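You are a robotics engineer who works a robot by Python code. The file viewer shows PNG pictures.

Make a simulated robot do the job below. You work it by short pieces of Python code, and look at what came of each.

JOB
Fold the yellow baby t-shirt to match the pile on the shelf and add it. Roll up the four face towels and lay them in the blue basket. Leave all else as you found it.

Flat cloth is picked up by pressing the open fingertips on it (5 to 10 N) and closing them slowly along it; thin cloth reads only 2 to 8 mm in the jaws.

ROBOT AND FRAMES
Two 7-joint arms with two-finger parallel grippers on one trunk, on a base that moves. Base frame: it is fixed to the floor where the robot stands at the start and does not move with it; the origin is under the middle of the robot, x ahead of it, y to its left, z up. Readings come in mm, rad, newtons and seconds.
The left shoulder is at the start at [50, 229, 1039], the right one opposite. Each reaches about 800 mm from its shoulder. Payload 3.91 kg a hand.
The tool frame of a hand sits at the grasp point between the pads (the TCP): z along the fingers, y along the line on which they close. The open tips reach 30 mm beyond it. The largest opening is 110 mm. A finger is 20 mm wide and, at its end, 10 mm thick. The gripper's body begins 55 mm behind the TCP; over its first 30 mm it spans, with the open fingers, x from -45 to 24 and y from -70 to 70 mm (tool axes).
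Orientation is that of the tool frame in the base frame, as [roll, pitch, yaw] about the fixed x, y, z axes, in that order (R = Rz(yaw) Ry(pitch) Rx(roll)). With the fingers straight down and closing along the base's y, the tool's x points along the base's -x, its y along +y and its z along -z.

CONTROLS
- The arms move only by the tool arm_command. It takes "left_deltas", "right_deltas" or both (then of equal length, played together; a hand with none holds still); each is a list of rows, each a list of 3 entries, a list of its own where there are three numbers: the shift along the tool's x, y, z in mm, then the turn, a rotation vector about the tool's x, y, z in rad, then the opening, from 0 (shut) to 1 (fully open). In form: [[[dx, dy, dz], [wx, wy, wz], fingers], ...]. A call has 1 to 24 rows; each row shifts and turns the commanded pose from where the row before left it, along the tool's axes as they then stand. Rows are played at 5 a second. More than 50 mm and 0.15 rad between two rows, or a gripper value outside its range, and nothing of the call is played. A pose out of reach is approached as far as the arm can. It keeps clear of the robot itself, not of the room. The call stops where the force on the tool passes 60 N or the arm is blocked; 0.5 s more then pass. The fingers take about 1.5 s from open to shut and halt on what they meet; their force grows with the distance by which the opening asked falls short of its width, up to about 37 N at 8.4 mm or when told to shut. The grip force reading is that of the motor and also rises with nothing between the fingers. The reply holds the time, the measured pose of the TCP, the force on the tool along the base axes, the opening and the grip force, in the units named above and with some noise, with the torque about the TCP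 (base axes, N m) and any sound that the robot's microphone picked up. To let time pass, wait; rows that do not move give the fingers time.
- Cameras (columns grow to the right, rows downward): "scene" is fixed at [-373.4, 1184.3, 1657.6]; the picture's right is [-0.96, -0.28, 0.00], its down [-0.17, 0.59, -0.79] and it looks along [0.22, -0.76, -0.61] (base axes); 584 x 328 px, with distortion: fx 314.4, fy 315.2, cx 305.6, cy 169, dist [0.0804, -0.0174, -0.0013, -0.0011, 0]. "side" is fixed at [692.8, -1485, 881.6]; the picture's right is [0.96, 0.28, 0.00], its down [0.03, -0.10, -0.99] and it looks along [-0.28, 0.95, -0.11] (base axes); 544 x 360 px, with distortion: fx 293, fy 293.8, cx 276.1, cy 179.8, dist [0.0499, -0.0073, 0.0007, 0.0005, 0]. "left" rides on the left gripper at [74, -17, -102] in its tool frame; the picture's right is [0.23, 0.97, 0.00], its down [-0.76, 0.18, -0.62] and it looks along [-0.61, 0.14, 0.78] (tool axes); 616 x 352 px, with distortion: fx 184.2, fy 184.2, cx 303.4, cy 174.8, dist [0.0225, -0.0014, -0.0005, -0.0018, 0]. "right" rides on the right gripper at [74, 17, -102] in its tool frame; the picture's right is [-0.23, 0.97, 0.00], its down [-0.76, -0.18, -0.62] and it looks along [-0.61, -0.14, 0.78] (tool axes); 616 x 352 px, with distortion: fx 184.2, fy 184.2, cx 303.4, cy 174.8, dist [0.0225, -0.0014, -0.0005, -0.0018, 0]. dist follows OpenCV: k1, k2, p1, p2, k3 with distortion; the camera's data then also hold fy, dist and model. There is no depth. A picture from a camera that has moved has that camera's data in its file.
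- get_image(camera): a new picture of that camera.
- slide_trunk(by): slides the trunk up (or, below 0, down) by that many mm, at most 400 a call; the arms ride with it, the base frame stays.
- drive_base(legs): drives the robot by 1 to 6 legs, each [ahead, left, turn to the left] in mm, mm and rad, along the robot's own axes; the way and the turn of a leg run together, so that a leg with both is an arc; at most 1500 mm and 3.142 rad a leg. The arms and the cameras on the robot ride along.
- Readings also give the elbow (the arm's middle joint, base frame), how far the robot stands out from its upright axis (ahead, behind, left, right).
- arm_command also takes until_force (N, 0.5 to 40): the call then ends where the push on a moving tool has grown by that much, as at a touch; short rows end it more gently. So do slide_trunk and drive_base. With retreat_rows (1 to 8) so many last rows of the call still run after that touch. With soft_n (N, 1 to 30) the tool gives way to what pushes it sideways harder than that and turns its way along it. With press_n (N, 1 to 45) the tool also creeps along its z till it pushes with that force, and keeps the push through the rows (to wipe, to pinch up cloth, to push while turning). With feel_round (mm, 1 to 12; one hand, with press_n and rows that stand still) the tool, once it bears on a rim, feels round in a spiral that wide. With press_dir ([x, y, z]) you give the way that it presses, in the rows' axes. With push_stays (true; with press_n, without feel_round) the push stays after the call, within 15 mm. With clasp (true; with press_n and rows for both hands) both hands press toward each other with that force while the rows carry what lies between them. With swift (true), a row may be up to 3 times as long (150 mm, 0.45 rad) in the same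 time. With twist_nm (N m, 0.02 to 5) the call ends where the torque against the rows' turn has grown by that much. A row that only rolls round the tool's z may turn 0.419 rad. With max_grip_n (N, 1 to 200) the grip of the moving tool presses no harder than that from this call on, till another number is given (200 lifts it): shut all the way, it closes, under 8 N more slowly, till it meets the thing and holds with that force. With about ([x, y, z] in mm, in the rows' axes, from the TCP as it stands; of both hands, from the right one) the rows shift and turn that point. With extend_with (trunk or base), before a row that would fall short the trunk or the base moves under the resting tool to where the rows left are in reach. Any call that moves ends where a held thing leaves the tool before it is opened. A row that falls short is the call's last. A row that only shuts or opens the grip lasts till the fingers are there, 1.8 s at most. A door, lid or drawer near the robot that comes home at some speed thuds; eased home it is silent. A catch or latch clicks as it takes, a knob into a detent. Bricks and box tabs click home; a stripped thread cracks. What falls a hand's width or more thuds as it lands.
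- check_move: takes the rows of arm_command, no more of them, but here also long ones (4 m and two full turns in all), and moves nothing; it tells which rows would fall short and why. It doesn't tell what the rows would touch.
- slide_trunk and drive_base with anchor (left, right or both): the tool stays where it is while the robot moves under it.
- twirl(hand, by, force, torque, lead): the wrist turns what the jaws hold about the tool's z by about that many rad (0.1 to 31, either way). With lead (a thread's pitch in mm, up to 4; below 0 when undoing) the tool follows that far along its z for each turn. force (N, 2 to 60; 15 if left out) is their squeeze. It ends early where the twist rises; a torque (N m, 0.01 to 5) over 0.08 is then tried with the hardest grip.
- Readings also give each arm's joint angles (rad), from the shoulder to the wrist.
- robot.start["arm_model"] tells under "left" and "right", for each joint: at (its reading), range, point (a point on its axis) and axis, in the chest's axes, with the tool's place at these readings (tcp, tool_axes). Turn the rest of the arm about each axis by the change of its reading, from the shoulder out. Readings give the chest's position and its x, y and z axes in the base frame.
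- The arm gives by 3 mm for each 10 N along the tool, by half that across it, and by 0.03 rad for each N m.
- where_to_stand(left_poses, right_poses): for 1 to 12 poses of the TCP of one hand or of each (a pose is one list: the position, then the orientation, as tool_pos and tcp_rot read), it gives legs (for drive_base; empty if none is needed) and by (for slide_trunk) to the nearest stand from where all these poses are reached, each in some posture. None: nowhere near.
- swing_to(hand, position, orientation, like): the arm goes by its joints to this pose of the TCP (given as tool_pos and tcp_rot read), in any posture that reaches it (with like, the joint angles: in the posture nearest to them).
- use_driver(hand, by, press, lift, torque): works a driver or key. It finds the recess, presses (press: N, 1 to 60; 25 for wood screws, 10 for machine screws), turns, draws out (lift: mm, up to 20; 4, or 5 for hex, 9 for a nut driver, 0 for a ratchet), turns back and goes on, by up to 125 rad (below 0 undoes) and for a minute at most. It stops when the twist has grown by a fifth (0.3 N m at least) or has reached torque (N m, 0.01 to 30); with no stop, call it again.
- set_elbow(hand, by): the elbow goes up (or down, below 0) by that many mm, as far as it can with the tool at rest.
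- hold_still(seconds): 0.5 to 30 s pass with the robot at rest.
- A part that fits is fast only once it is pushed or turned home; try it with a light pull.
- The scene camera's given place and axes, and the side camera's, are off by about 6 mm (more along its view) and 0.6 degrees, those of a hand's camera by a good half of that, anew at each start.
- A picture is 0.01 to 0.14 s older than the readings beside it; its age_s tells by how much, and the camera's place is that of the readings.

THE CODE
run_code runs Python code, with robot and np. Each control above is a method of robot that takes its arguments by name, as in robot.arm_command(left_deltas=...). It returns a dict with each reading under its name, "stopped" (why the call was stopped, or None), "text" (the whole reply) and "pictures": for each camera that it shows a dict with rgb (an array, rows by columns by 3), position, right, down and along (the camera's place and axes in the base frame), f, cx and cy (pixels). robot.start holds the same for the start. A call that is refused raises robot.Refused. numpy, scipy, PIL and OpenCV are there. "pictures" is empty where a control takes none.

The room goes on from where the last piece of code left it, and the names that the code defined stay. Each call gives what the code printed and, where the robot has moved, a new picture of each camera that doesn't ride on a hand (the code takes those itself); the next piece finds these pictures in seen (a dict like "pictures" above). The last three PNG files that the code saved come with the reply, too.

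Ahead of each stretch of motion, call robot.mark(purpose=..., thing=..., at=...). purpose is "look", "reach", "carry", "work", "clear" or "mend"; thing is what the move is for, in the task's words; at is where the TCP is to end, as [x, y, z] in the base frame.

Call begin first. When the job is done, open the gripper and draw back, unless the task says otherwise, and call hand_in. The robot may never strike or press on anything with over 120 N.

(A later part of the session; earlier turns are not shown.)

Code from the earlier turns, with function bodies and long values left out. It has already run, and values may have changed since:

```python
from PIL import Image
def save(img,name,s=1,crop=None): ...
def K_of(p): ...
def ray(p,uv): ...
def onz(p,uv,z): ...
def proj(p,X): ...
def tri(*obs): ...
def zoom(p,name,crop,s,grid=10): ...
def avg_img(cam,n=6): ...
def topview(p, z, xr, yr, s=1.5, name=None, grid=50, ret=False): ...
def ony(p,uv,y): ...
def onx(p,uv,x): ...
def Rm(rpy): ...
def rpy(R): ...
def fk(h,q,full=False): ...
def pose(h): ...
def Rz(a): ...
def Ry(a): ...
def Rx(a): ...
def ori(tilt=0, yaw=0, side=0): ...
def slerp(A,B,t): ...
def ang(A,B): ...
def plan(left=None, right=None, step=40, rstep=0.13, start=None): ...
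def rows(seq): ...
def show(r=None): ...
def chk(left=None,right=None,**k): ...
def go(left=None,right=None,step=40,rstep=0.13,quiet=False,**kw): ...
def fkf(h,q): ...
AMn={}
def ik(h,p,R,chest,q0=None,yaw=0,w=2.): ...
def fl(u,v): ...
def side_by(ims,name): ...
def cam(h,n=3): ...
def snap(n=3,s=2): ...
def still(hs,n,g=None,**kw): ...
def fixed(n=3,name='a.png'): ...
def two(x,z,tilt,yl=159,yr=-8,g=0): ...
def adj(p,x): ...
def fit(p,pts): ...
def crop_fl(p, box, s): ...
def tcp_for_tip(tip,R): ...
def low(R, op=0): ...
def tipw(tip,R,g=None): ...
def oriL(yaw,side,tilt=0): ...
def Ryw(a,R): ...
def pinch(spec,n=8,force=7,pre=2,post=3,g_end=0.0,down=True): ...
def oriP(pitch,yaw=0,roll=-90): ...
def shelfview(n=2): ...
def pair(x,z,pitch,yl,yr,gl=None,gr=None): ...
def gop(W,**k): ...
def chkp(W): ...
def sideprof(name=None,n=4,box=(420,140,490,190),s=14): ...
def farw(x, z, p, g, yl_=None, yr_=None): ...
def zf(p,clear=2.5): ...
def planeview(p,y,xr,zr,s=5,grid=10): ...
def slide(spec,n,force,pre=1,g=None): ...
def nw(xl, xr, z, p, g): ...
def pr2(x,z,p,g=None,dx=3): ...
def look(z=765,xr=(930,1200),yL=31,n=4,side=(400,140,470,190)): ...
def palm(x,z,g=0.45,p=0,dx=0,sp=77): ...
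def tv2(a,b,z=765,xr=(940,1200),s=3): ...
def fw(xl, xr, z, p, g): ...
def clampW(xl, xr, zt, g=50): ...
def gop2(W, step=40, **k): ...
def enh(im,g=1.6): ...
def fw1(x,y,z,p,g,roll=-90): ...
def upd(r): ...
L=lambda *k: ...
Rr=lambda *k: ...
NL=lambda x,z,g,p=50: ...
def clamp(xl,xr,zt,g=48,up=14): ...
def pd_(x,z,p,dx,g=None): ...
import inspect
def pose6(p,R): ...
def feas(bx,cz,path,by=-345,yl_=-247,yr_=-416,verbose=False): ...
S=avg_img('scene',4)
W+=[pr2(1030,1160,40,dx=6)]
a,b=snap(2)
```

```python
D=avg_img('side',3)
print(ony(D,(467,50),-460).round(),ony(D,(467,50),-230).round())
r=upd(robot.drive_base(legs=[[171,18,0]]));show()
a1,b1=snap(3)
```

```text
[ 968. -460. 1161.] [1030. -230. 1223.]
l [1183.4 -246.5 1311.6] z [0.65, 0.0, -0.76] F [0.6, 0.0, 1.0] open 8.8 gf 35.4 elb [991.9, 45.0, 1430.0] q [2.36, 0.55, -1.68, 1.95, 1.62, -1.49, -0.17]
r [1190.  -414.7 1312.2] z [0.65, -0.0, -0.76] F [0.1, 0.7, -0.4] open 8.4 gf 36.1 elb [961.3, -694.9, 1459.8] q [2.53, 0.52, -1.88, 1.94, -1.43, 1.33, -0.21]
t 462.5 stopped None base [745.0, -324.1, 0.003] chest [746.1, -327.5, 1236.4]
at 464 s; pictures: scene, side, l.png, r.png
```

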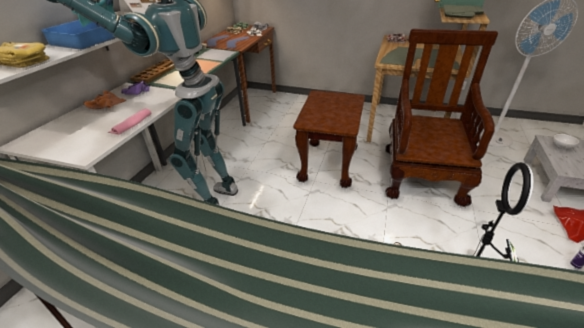

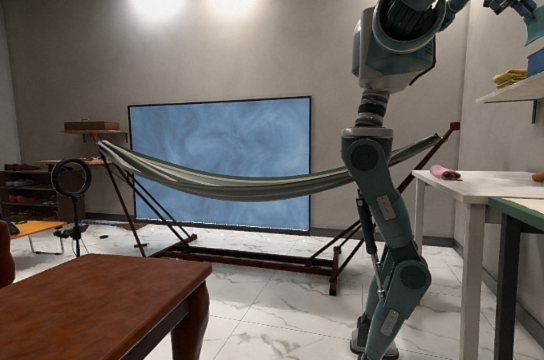

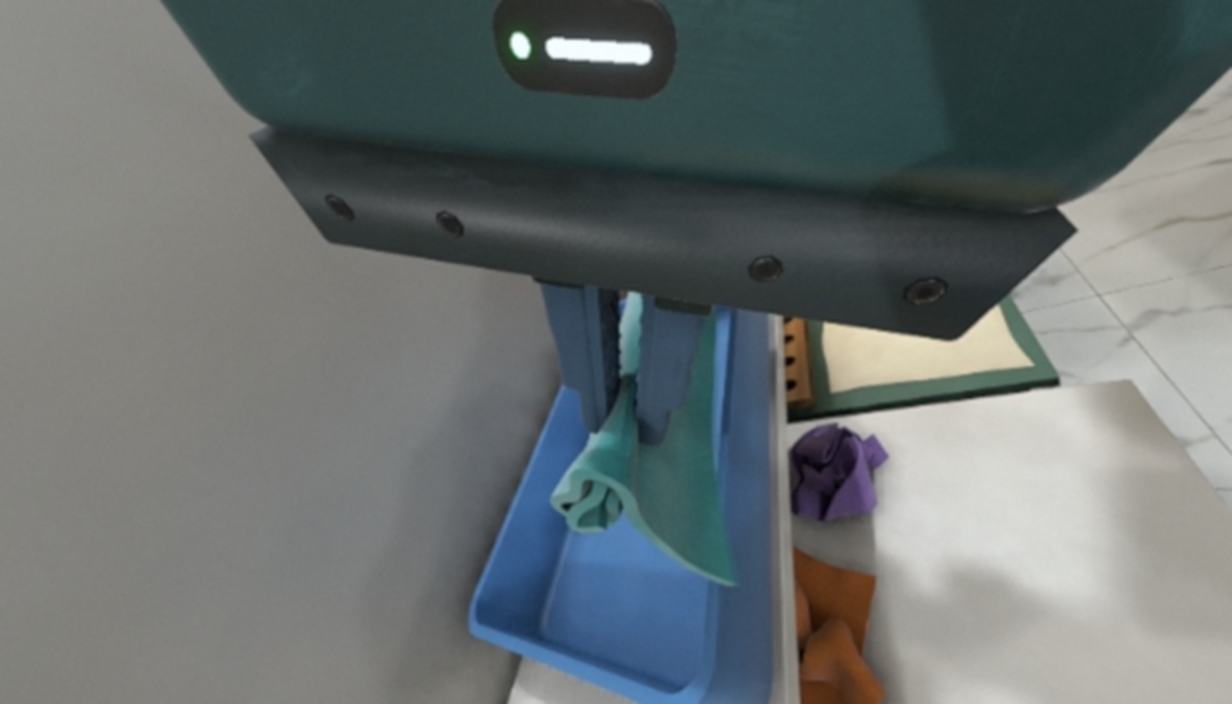

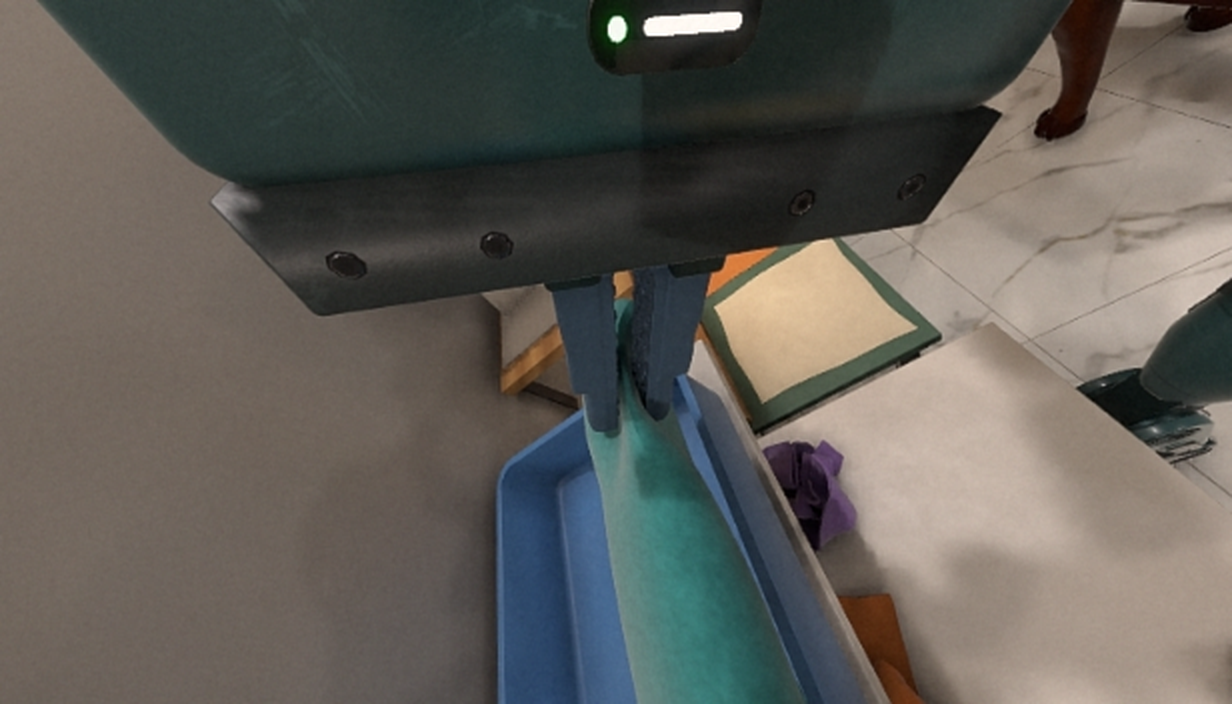

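```python
print('rim far left',tri((a,fl(378,618)),(a1,fl(470,625))))
print('floor far left',tri((a,fl(442,622)),(a1,fl(543,632))))
print('rim far right',tri((b,fl(403,555)),(b1,fl(502,468))))
print('floor far right',tri((b,fl(462,560)),(b1,fl(560,488))))
print('rim near right',tri((b,fl(520,478)),(b1,fl(683,378))))
side_by([topview(a1,1193,(1180,1460),(-360,-130),s=2.2,grid=20),topview(b1,1193,(1180,1460),(-540,-310),s=2.2,grid=20)],'l.png')
side_by([topview(a1,1118,(1180,1460),(-360,-130),s=2.2,grid=20),topview(b1,1118,(1180,1460),(-540,-310),s=2.2,grid=20)],'r.png')
```

```text
rim far left (array([1427.8, -164.3, 1184.3]), [0.1, 0.1])
floor far left (array([1416.6, -173.1, 1121.3]), [0.8, 0.8])
rim far right (array([1415.9, -491.7, 1200.1]), [1.1, 1.1])
floor far right (array([1419.1, -484.4, 1128.8]), [1.4, 1.4])
rim near right (array([1222.6, -485.8, 1191.4]), [9.3, 9.3])
at 464 s; pictures: l.png, r.png
```

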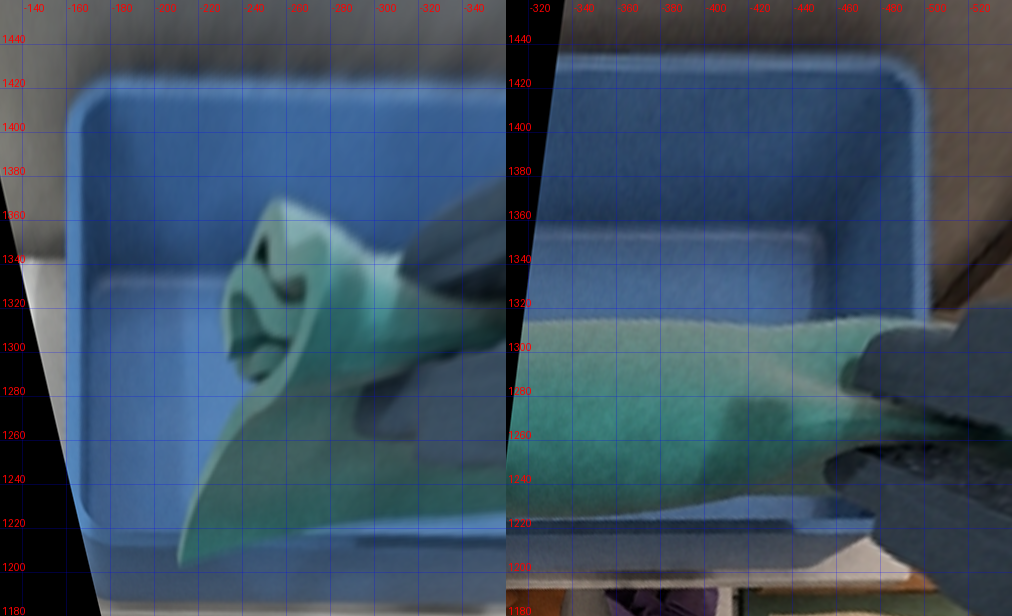

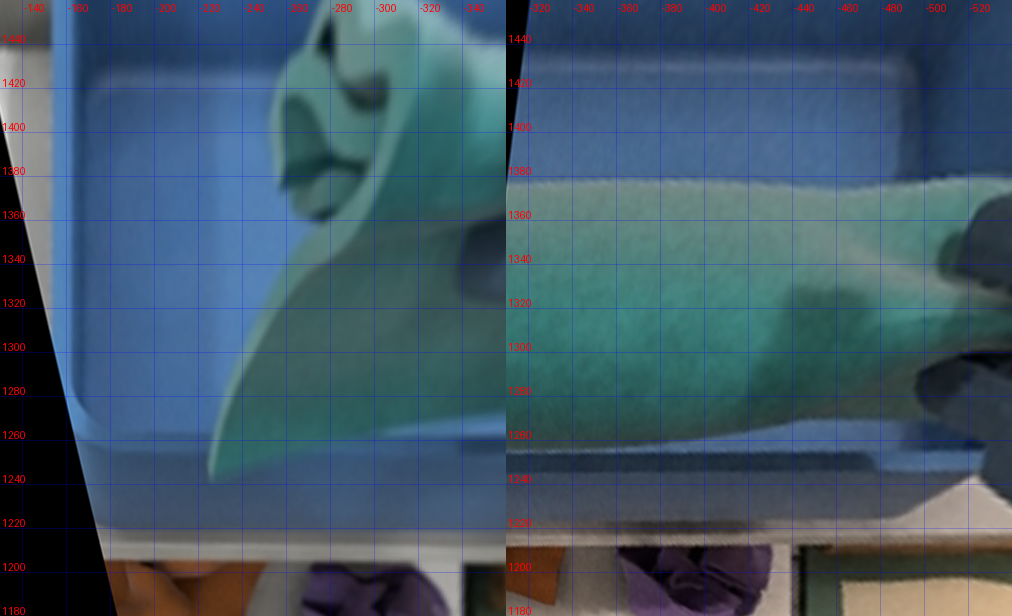

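```python
a1=cam('left',10)
side_by([enh(crop_fl(a1,(530,420,690,580),10)),enh(planeview(a1,-208,(1170,1270),(1215,1325),s=7))],'a.png')
```

```text
at 464 s; pictures: a.png
```

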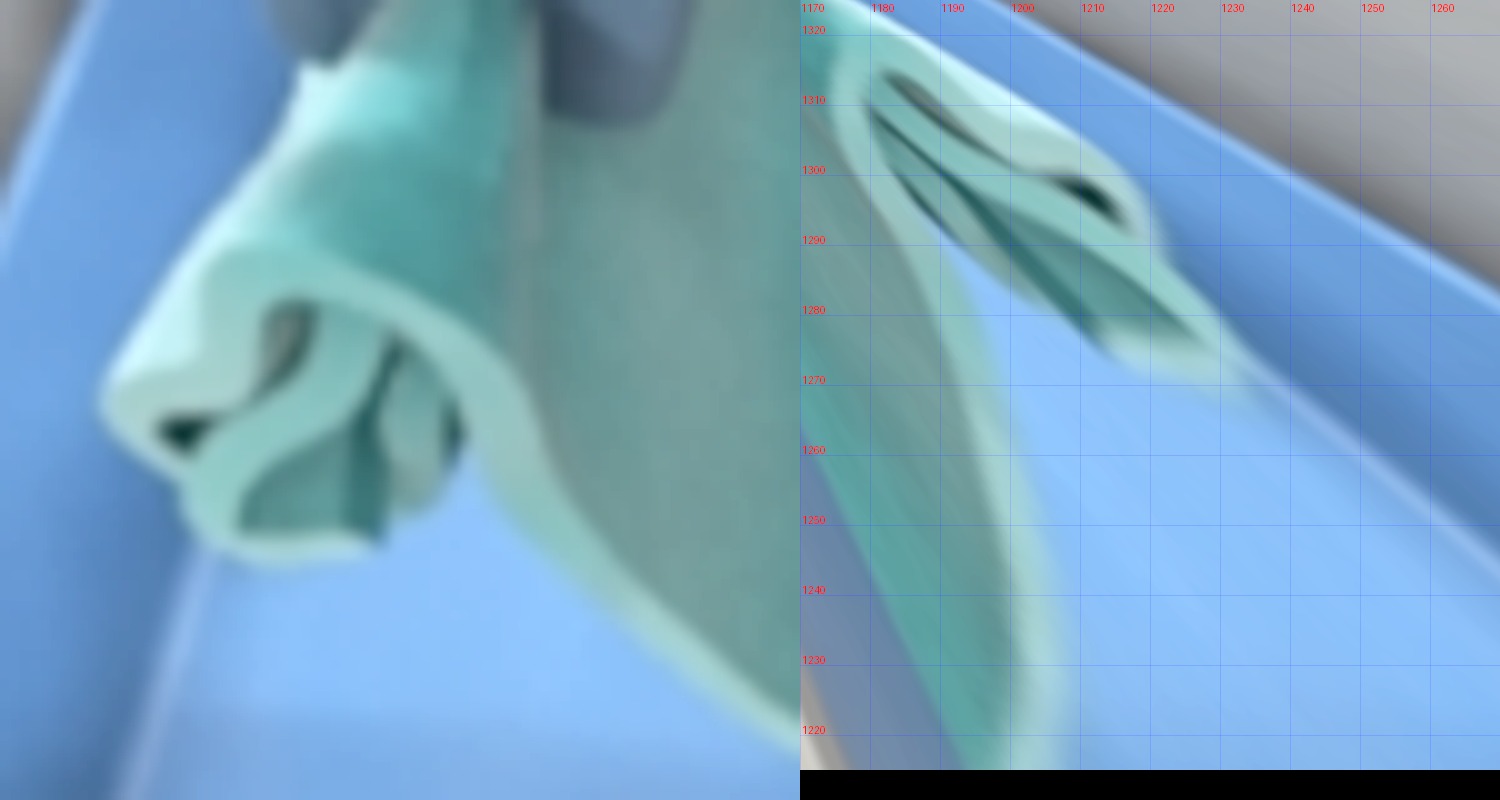

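```python
yl,yr=-246,-415
W=[pr2(1330,1275,34,dx=7),pr2(1400,1225,30,dx=7),pr2(1406,1192,28,dx=7),pr2(1388,1170,24,dx=7),pr2(1372,1153,18,dx=7),pr2(1378,1145,16,dx=7)]
chkp(W)
robot.mark(purpose="carry",thing="teal face towel",at=W[-1][0][0].round().tolist())
gop(W,step=[35,30,17,14,12,6])
a,b=snap(3)
```

```text
every row is in reach
left rows 15 err [-0.4 -0.8  0.1] ang 0.006
right rows 15 err [0.1 0.1 0.5] ang 0.002
l [1369.3 -246.8 1173.9] z [0.28, -0.0, -0.96] F [-0.3, -1.7, 1.3] open 8.4 gf 34.6 elb [1089.0, -50.9, 1328.9] q [1.88, 0.22, -1.75, 1.01, 1.69, -1.44, -0.79]
r [1376.8 -414.9 1174.3] z [0.28, 0.0, -0.96] F [-0.6, 1.9, 0.0] open 8.1 gf 36.0 elb [1083.9, -595.9, 1347.1] q [1.96, 0.19, -1.92, 0.96, -1.29, 1.36, -0.85]
t 467.5 stopped None base [745.5, -324.1, 0.003] chest [745.6, -327.5, 1237.4]
at 467 s; pictures: scene, side, l.png, r.png
```

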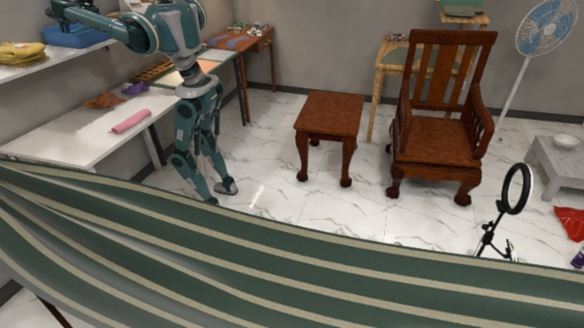

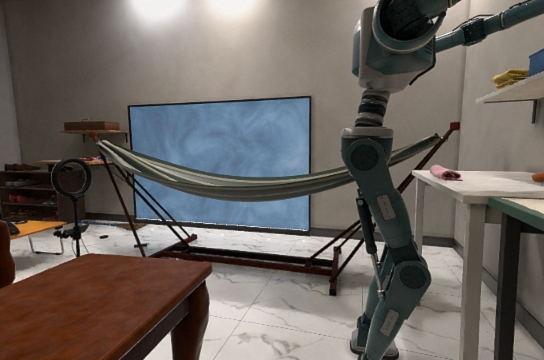

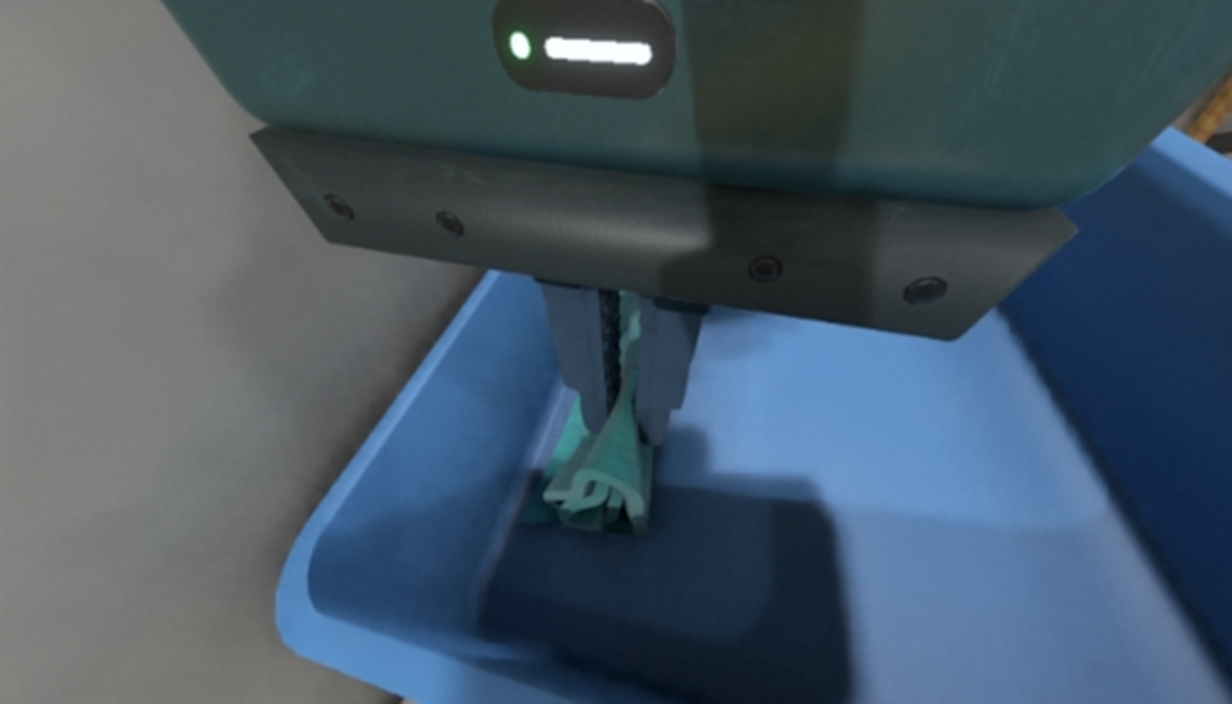

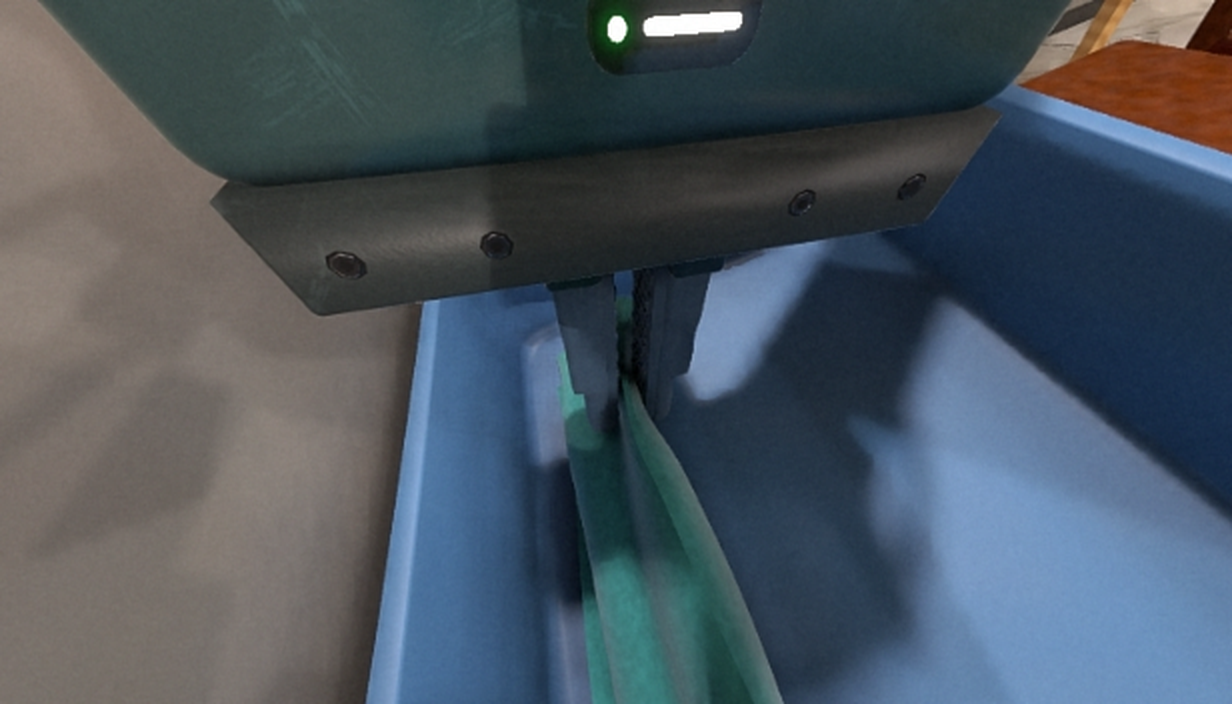

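```python
W=[pr2(1386,1143,17,dx=7),nw(1378,1385,1141,17,26),nw(1370,1377,1175,18,30),pr2(1345,1240,24,g=32/110,dx=7)]
chkp(W)
robot.mark(purpose="clear",thing="teal face towel",at=W[-1][0][0].round().tolist())
gop(W,step=[5,4,12,30])
a,b=snap(3)
side_by([enh(topview(a,1135,(1290,1440),(-360,-170),s=3.2,grid=20)),enh(topview(b,1135,(1290,1440),(-500,-310),s=3.2,grid=20))],'a.png')
```

```text
every row is in reach
left rows 10 err [-0.2  0.3  1.2] ang 0.006
right rows 10 err [-0.6 -0.3 -0.2] ang 0.003
l [1332.6 -245.7 1268.6] z [0.4, 0.0, -0.92] F [0.1, 0.6, 1.2] open 30.6 gf 0.1 elb [1061.0, -26.0, 1383.1] q [2.09, 0.3, -1.74, 1.21, 1.71, -1.48, -0.68]
r [1339.2 -415.3 1267.2] z [0.41, 0.0, -0.91] F [-0.4, 0.3, 0.0] open 32.8 gf 0.1 elb [1049.1, -625.0, 1404.0] q [2.17, 0.28, -1.91, 1.19, -1.29, 1.38, -0.72]
t 470.7 stopped None base [745.5, -324.1, 0.003] chest [745.7, -327.7, 1237.1]
at 471 s; pictures: scene, side, l.png, r.png, a.png
```

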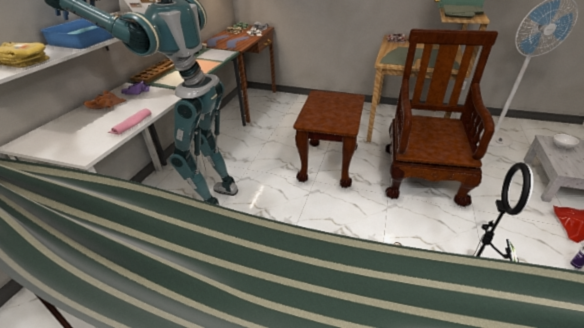

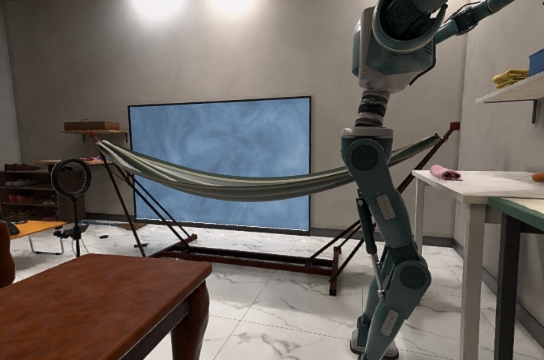

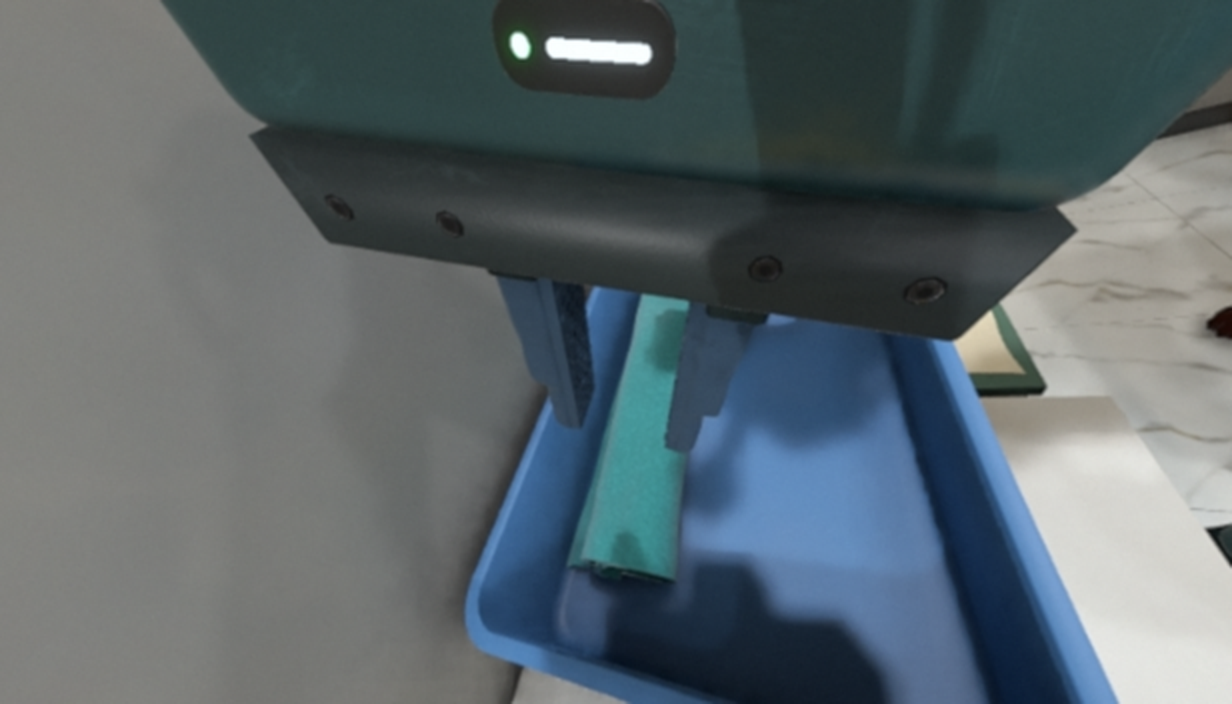

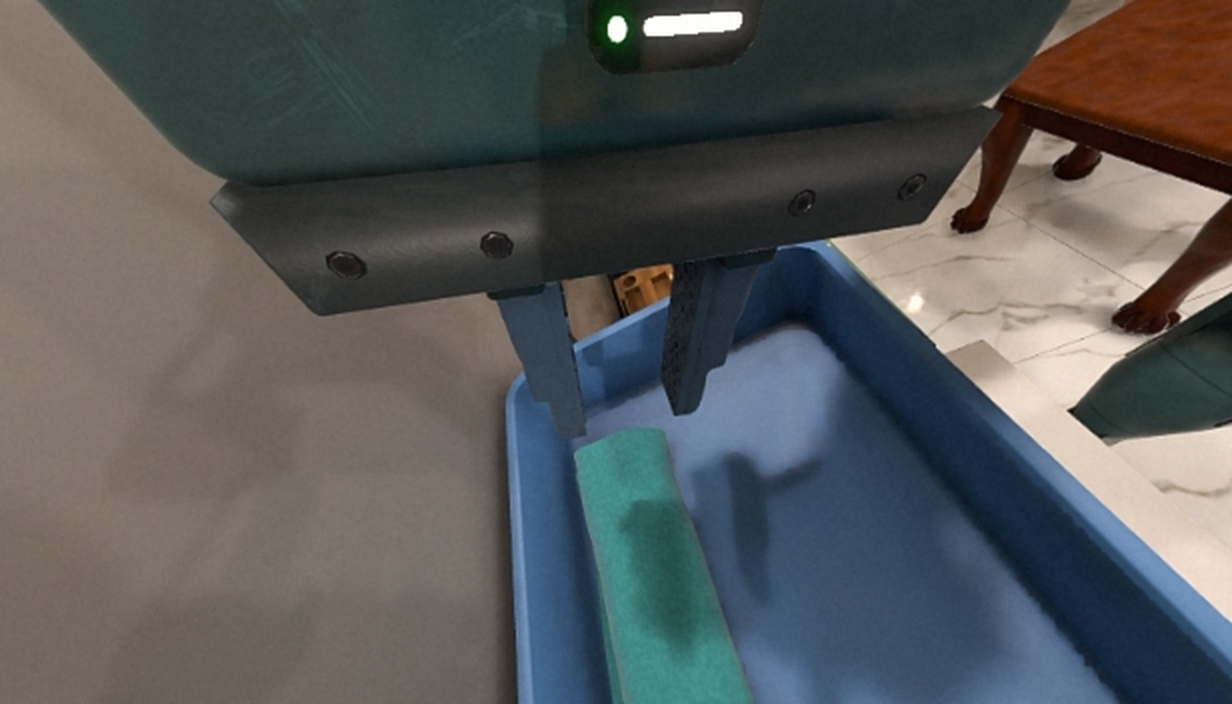

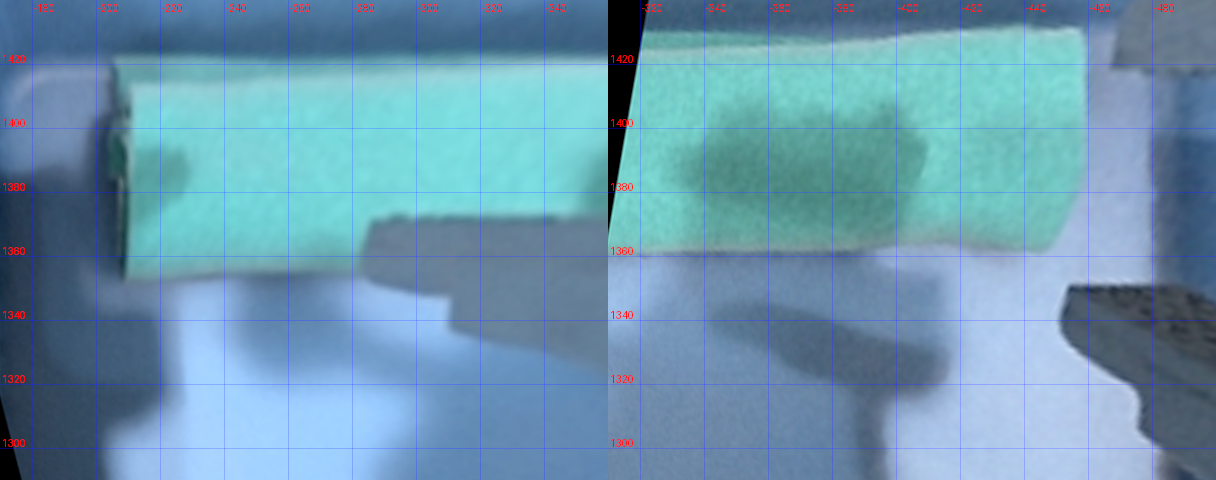

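```python
robot.mark(purpose="reach",thing="purple face towel",at=[1120,-470,900])
W=[pr2(1190,1265,38,g=0.3,dx=7)]
gop(W,step=45,quiet=True)
r=upd(robot.drive_base(legs=[[-171,-30,0]]))
r=upd(robot.slide_trunk(by=-130));show()
a0,b0=snap(3)
```

```text
l [ 998.3 -277.6 1160.4] z [0.61, -0.0, -0.79] F [0.4, 0.4, 1.0] open 33.7 gf 0.1 elb [823.1, 18.2, 1292.9] q [2.33, 0.56, -1.67, 2.01, 1.63, -1.49, -0.12]
r [1004.5 -445.2 1161.4] z [0.61, -0.0, -0.79] F [-0.1, -0.4, 0.0] open 32.8 gf 0.0 elb [792.9, -730.0, 1323.0] q [2.5, 0.54, -1.87, 2.0, -1.42, 1.34, -0.16]
t 476.7 stopped None base [571.8, -359.7, -0.005] chest [573.2, -358.0, 1105.9]
at 477 s; pictures: scene, side, l.png, r.png
```

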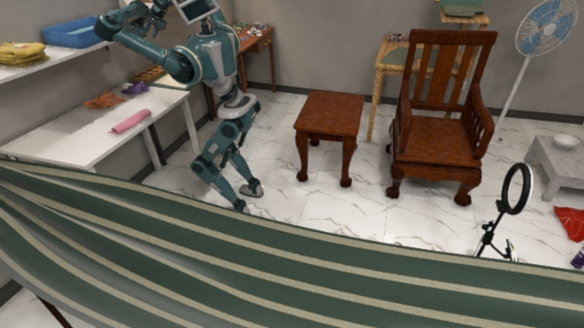

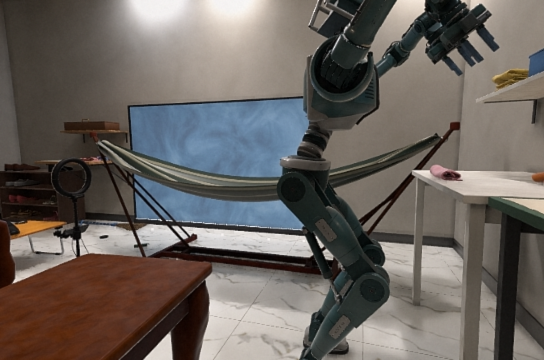

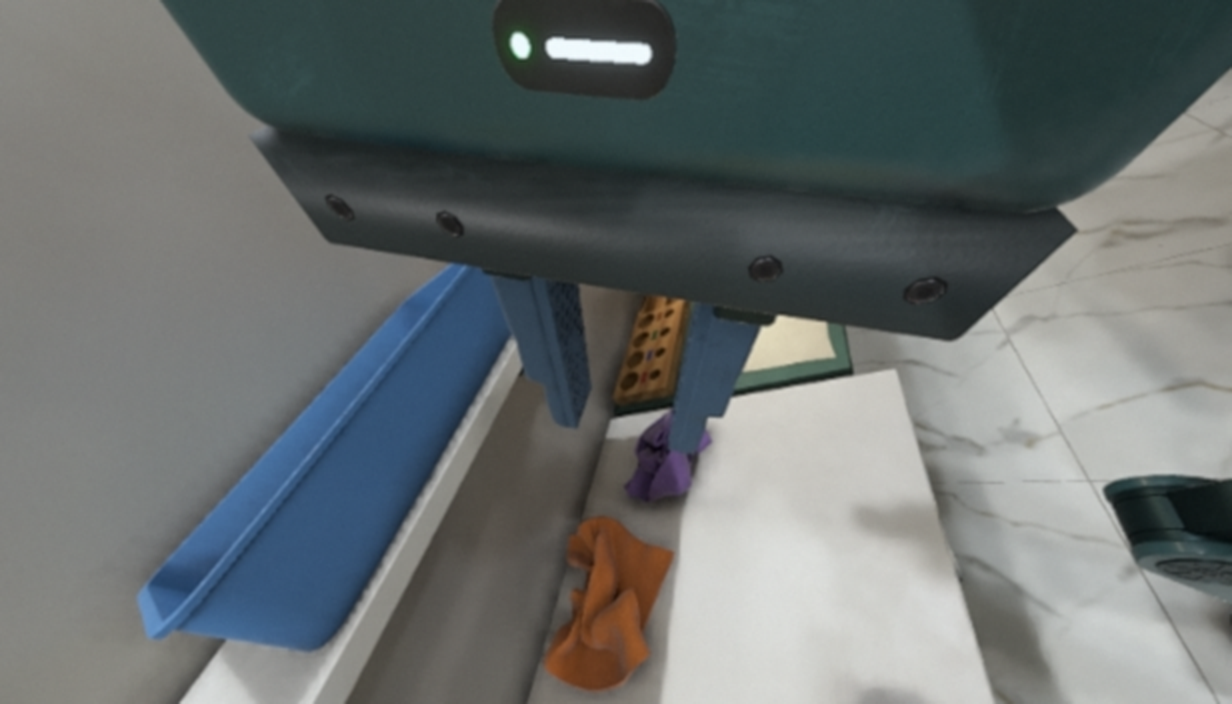

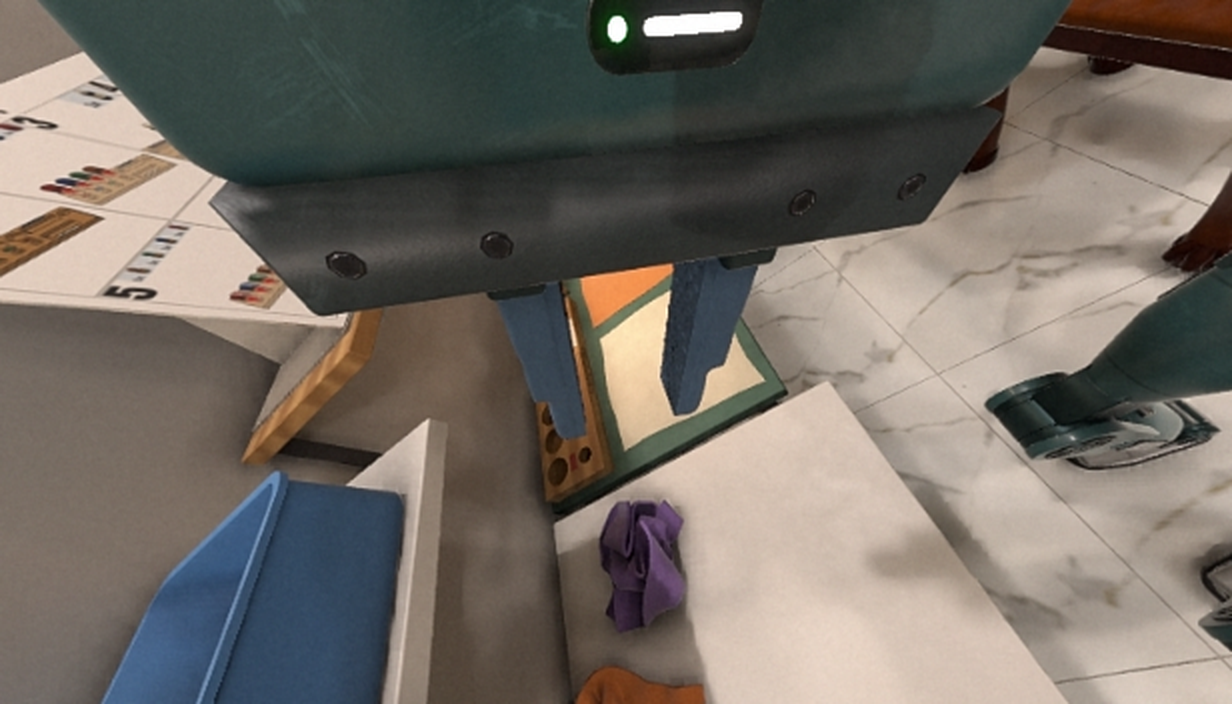

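```python
yl,yr=-320,-490
W=[pr2(1080,990,32,g=0.4,dx=7),pr2(1195,865,22,g=0.4,dx=7)]
chkp(W)
gop(W,step=42)
a,b=snap(5)
side_by([enh(topview(b,775,(1170,1400),(-590,-360),s=3.4,grid=20)),enh(topview(b0,775,(1170,1400),(-590,-360),s=3.4,grid=20))],'a.png')
```

```text
every row is in reach
left rows 9 err [ 1.5  0.6 -1.5] ang 0.005
right rows 9 err [ 1.8  0.2 -1.3] ang 0.006
l [1185.3 -319.4  891.3] z [0.37, 0.0, -0.93] F [0.0, 0.1, 0.9] open 44.7 gf 0.1 elb [930.0, -91.9, 1137.9] q [1.7, 0.18, -1.92, 1.19, 1.47, -1.12, -0.49]
r [1192.6 -489.8  891.5] z [0.37, -0.01, -0.93] F [-0.3, -0.1, 0.0] open 44.2 gf 0.1 elb [913.2, -683.1, 1164.0] q [1.8, 0.37, -2.09, 1.3, -1.57, 0.98, -0.6]
t 479.8 stopped None base [571.8, -359.7, -0.005] chest [573.4, -357.9, 1105.7]
at 480 s; pictures: scene, side, l.png, r.png, a.png
```

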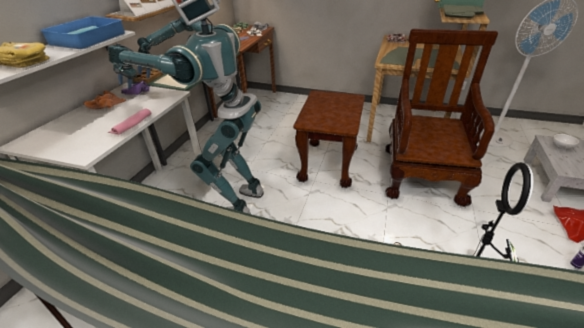

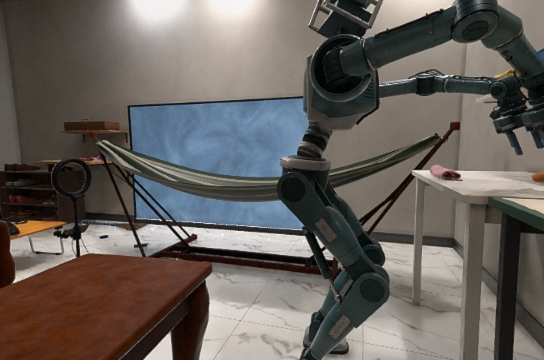

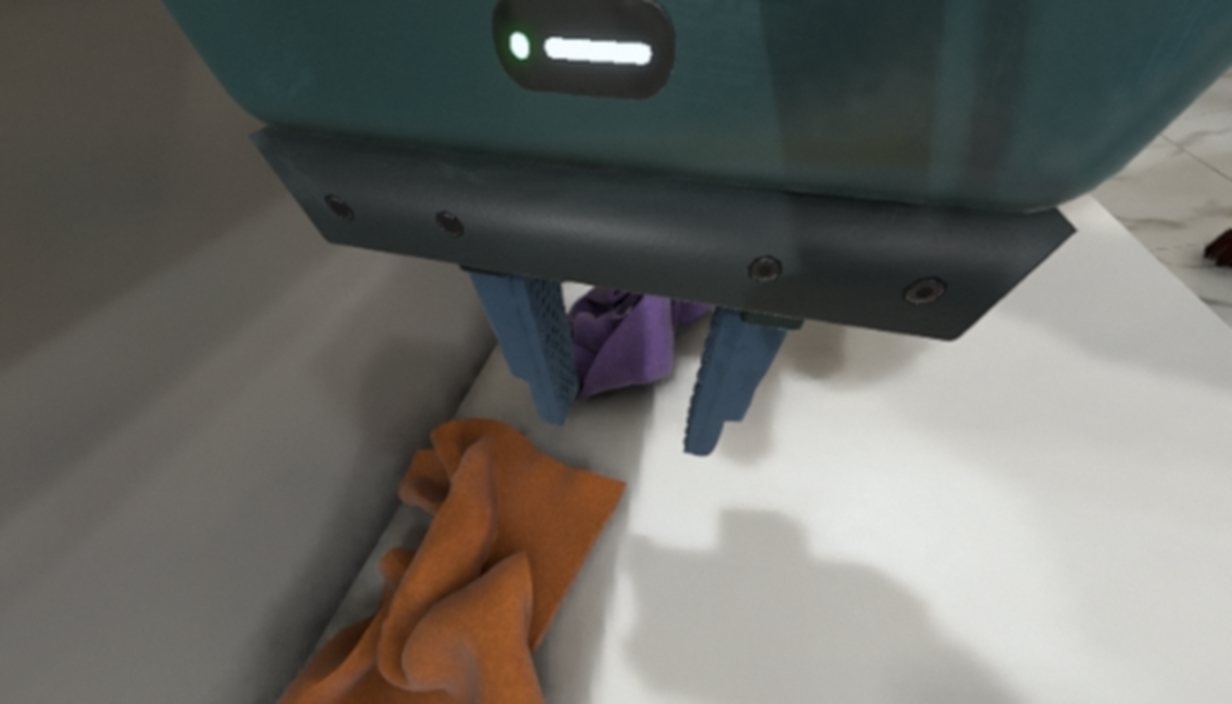

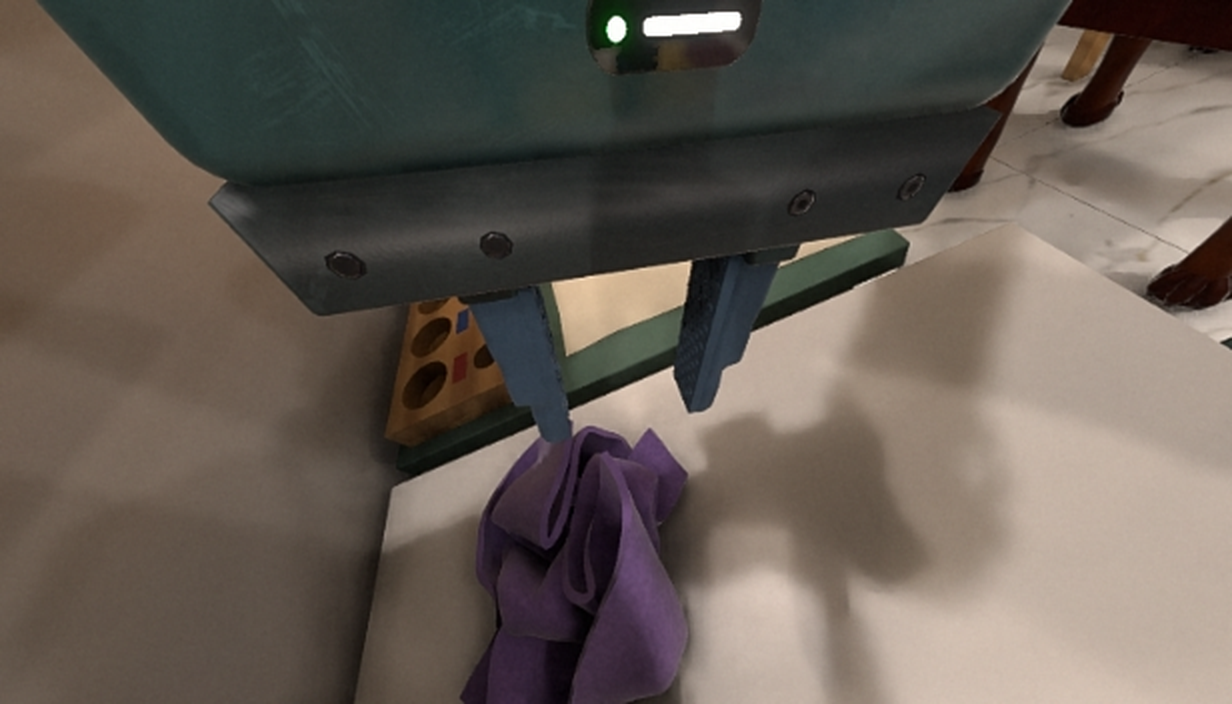

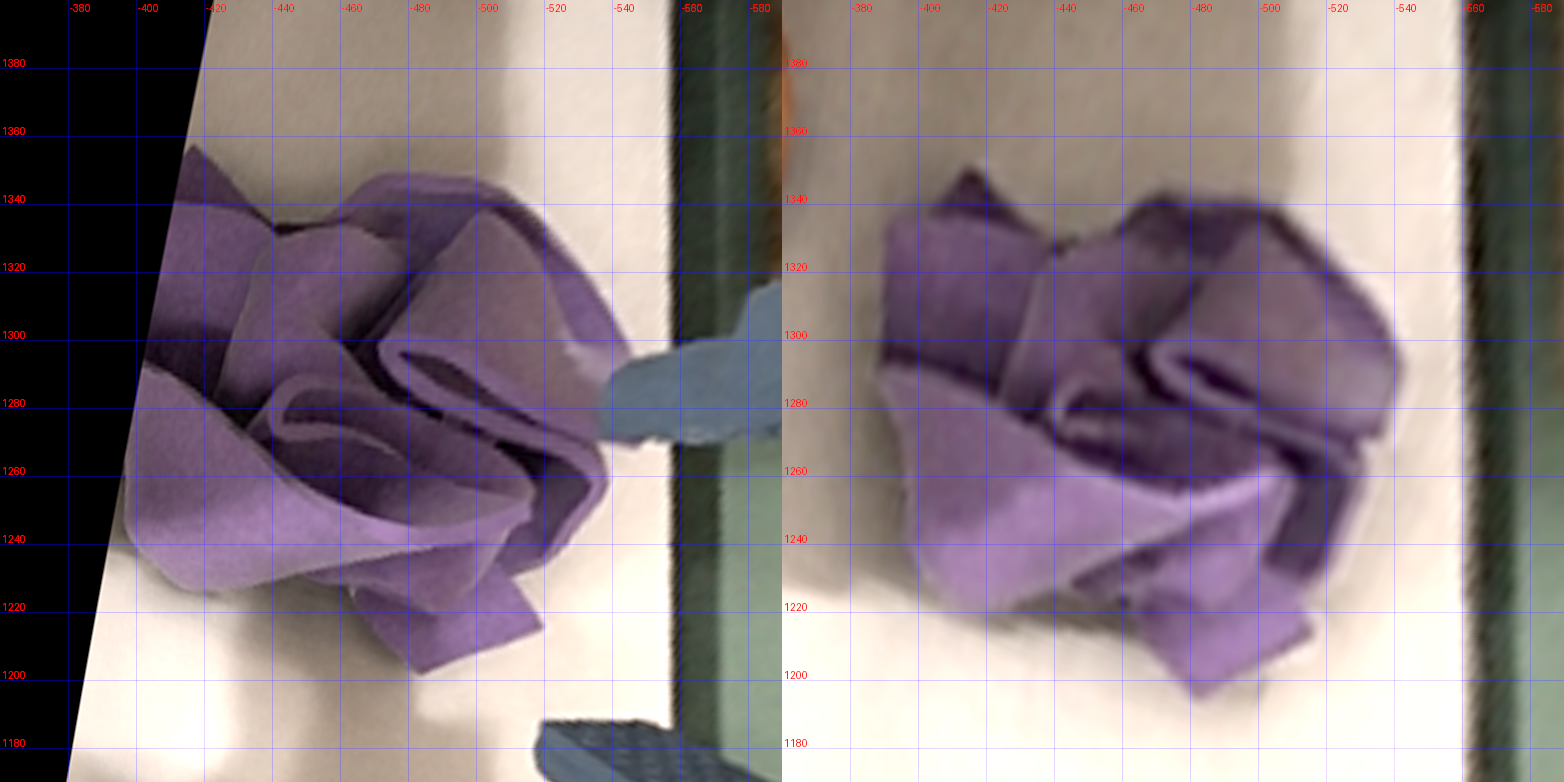

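```python
b=cam('right',10)
enh(crop_fl(b,(440,400,720,704),8),2.0).save('r.png')
enh(crop_fl(a,(540,260,740,420),8),2.0).save('l.png')
enh(topview(a,775,(1200,1450),(-400,-140),s=3.2,grid=20)).save('a.png')
```

```text
at 480 s; pictures: r.png, l.png, a.png
```

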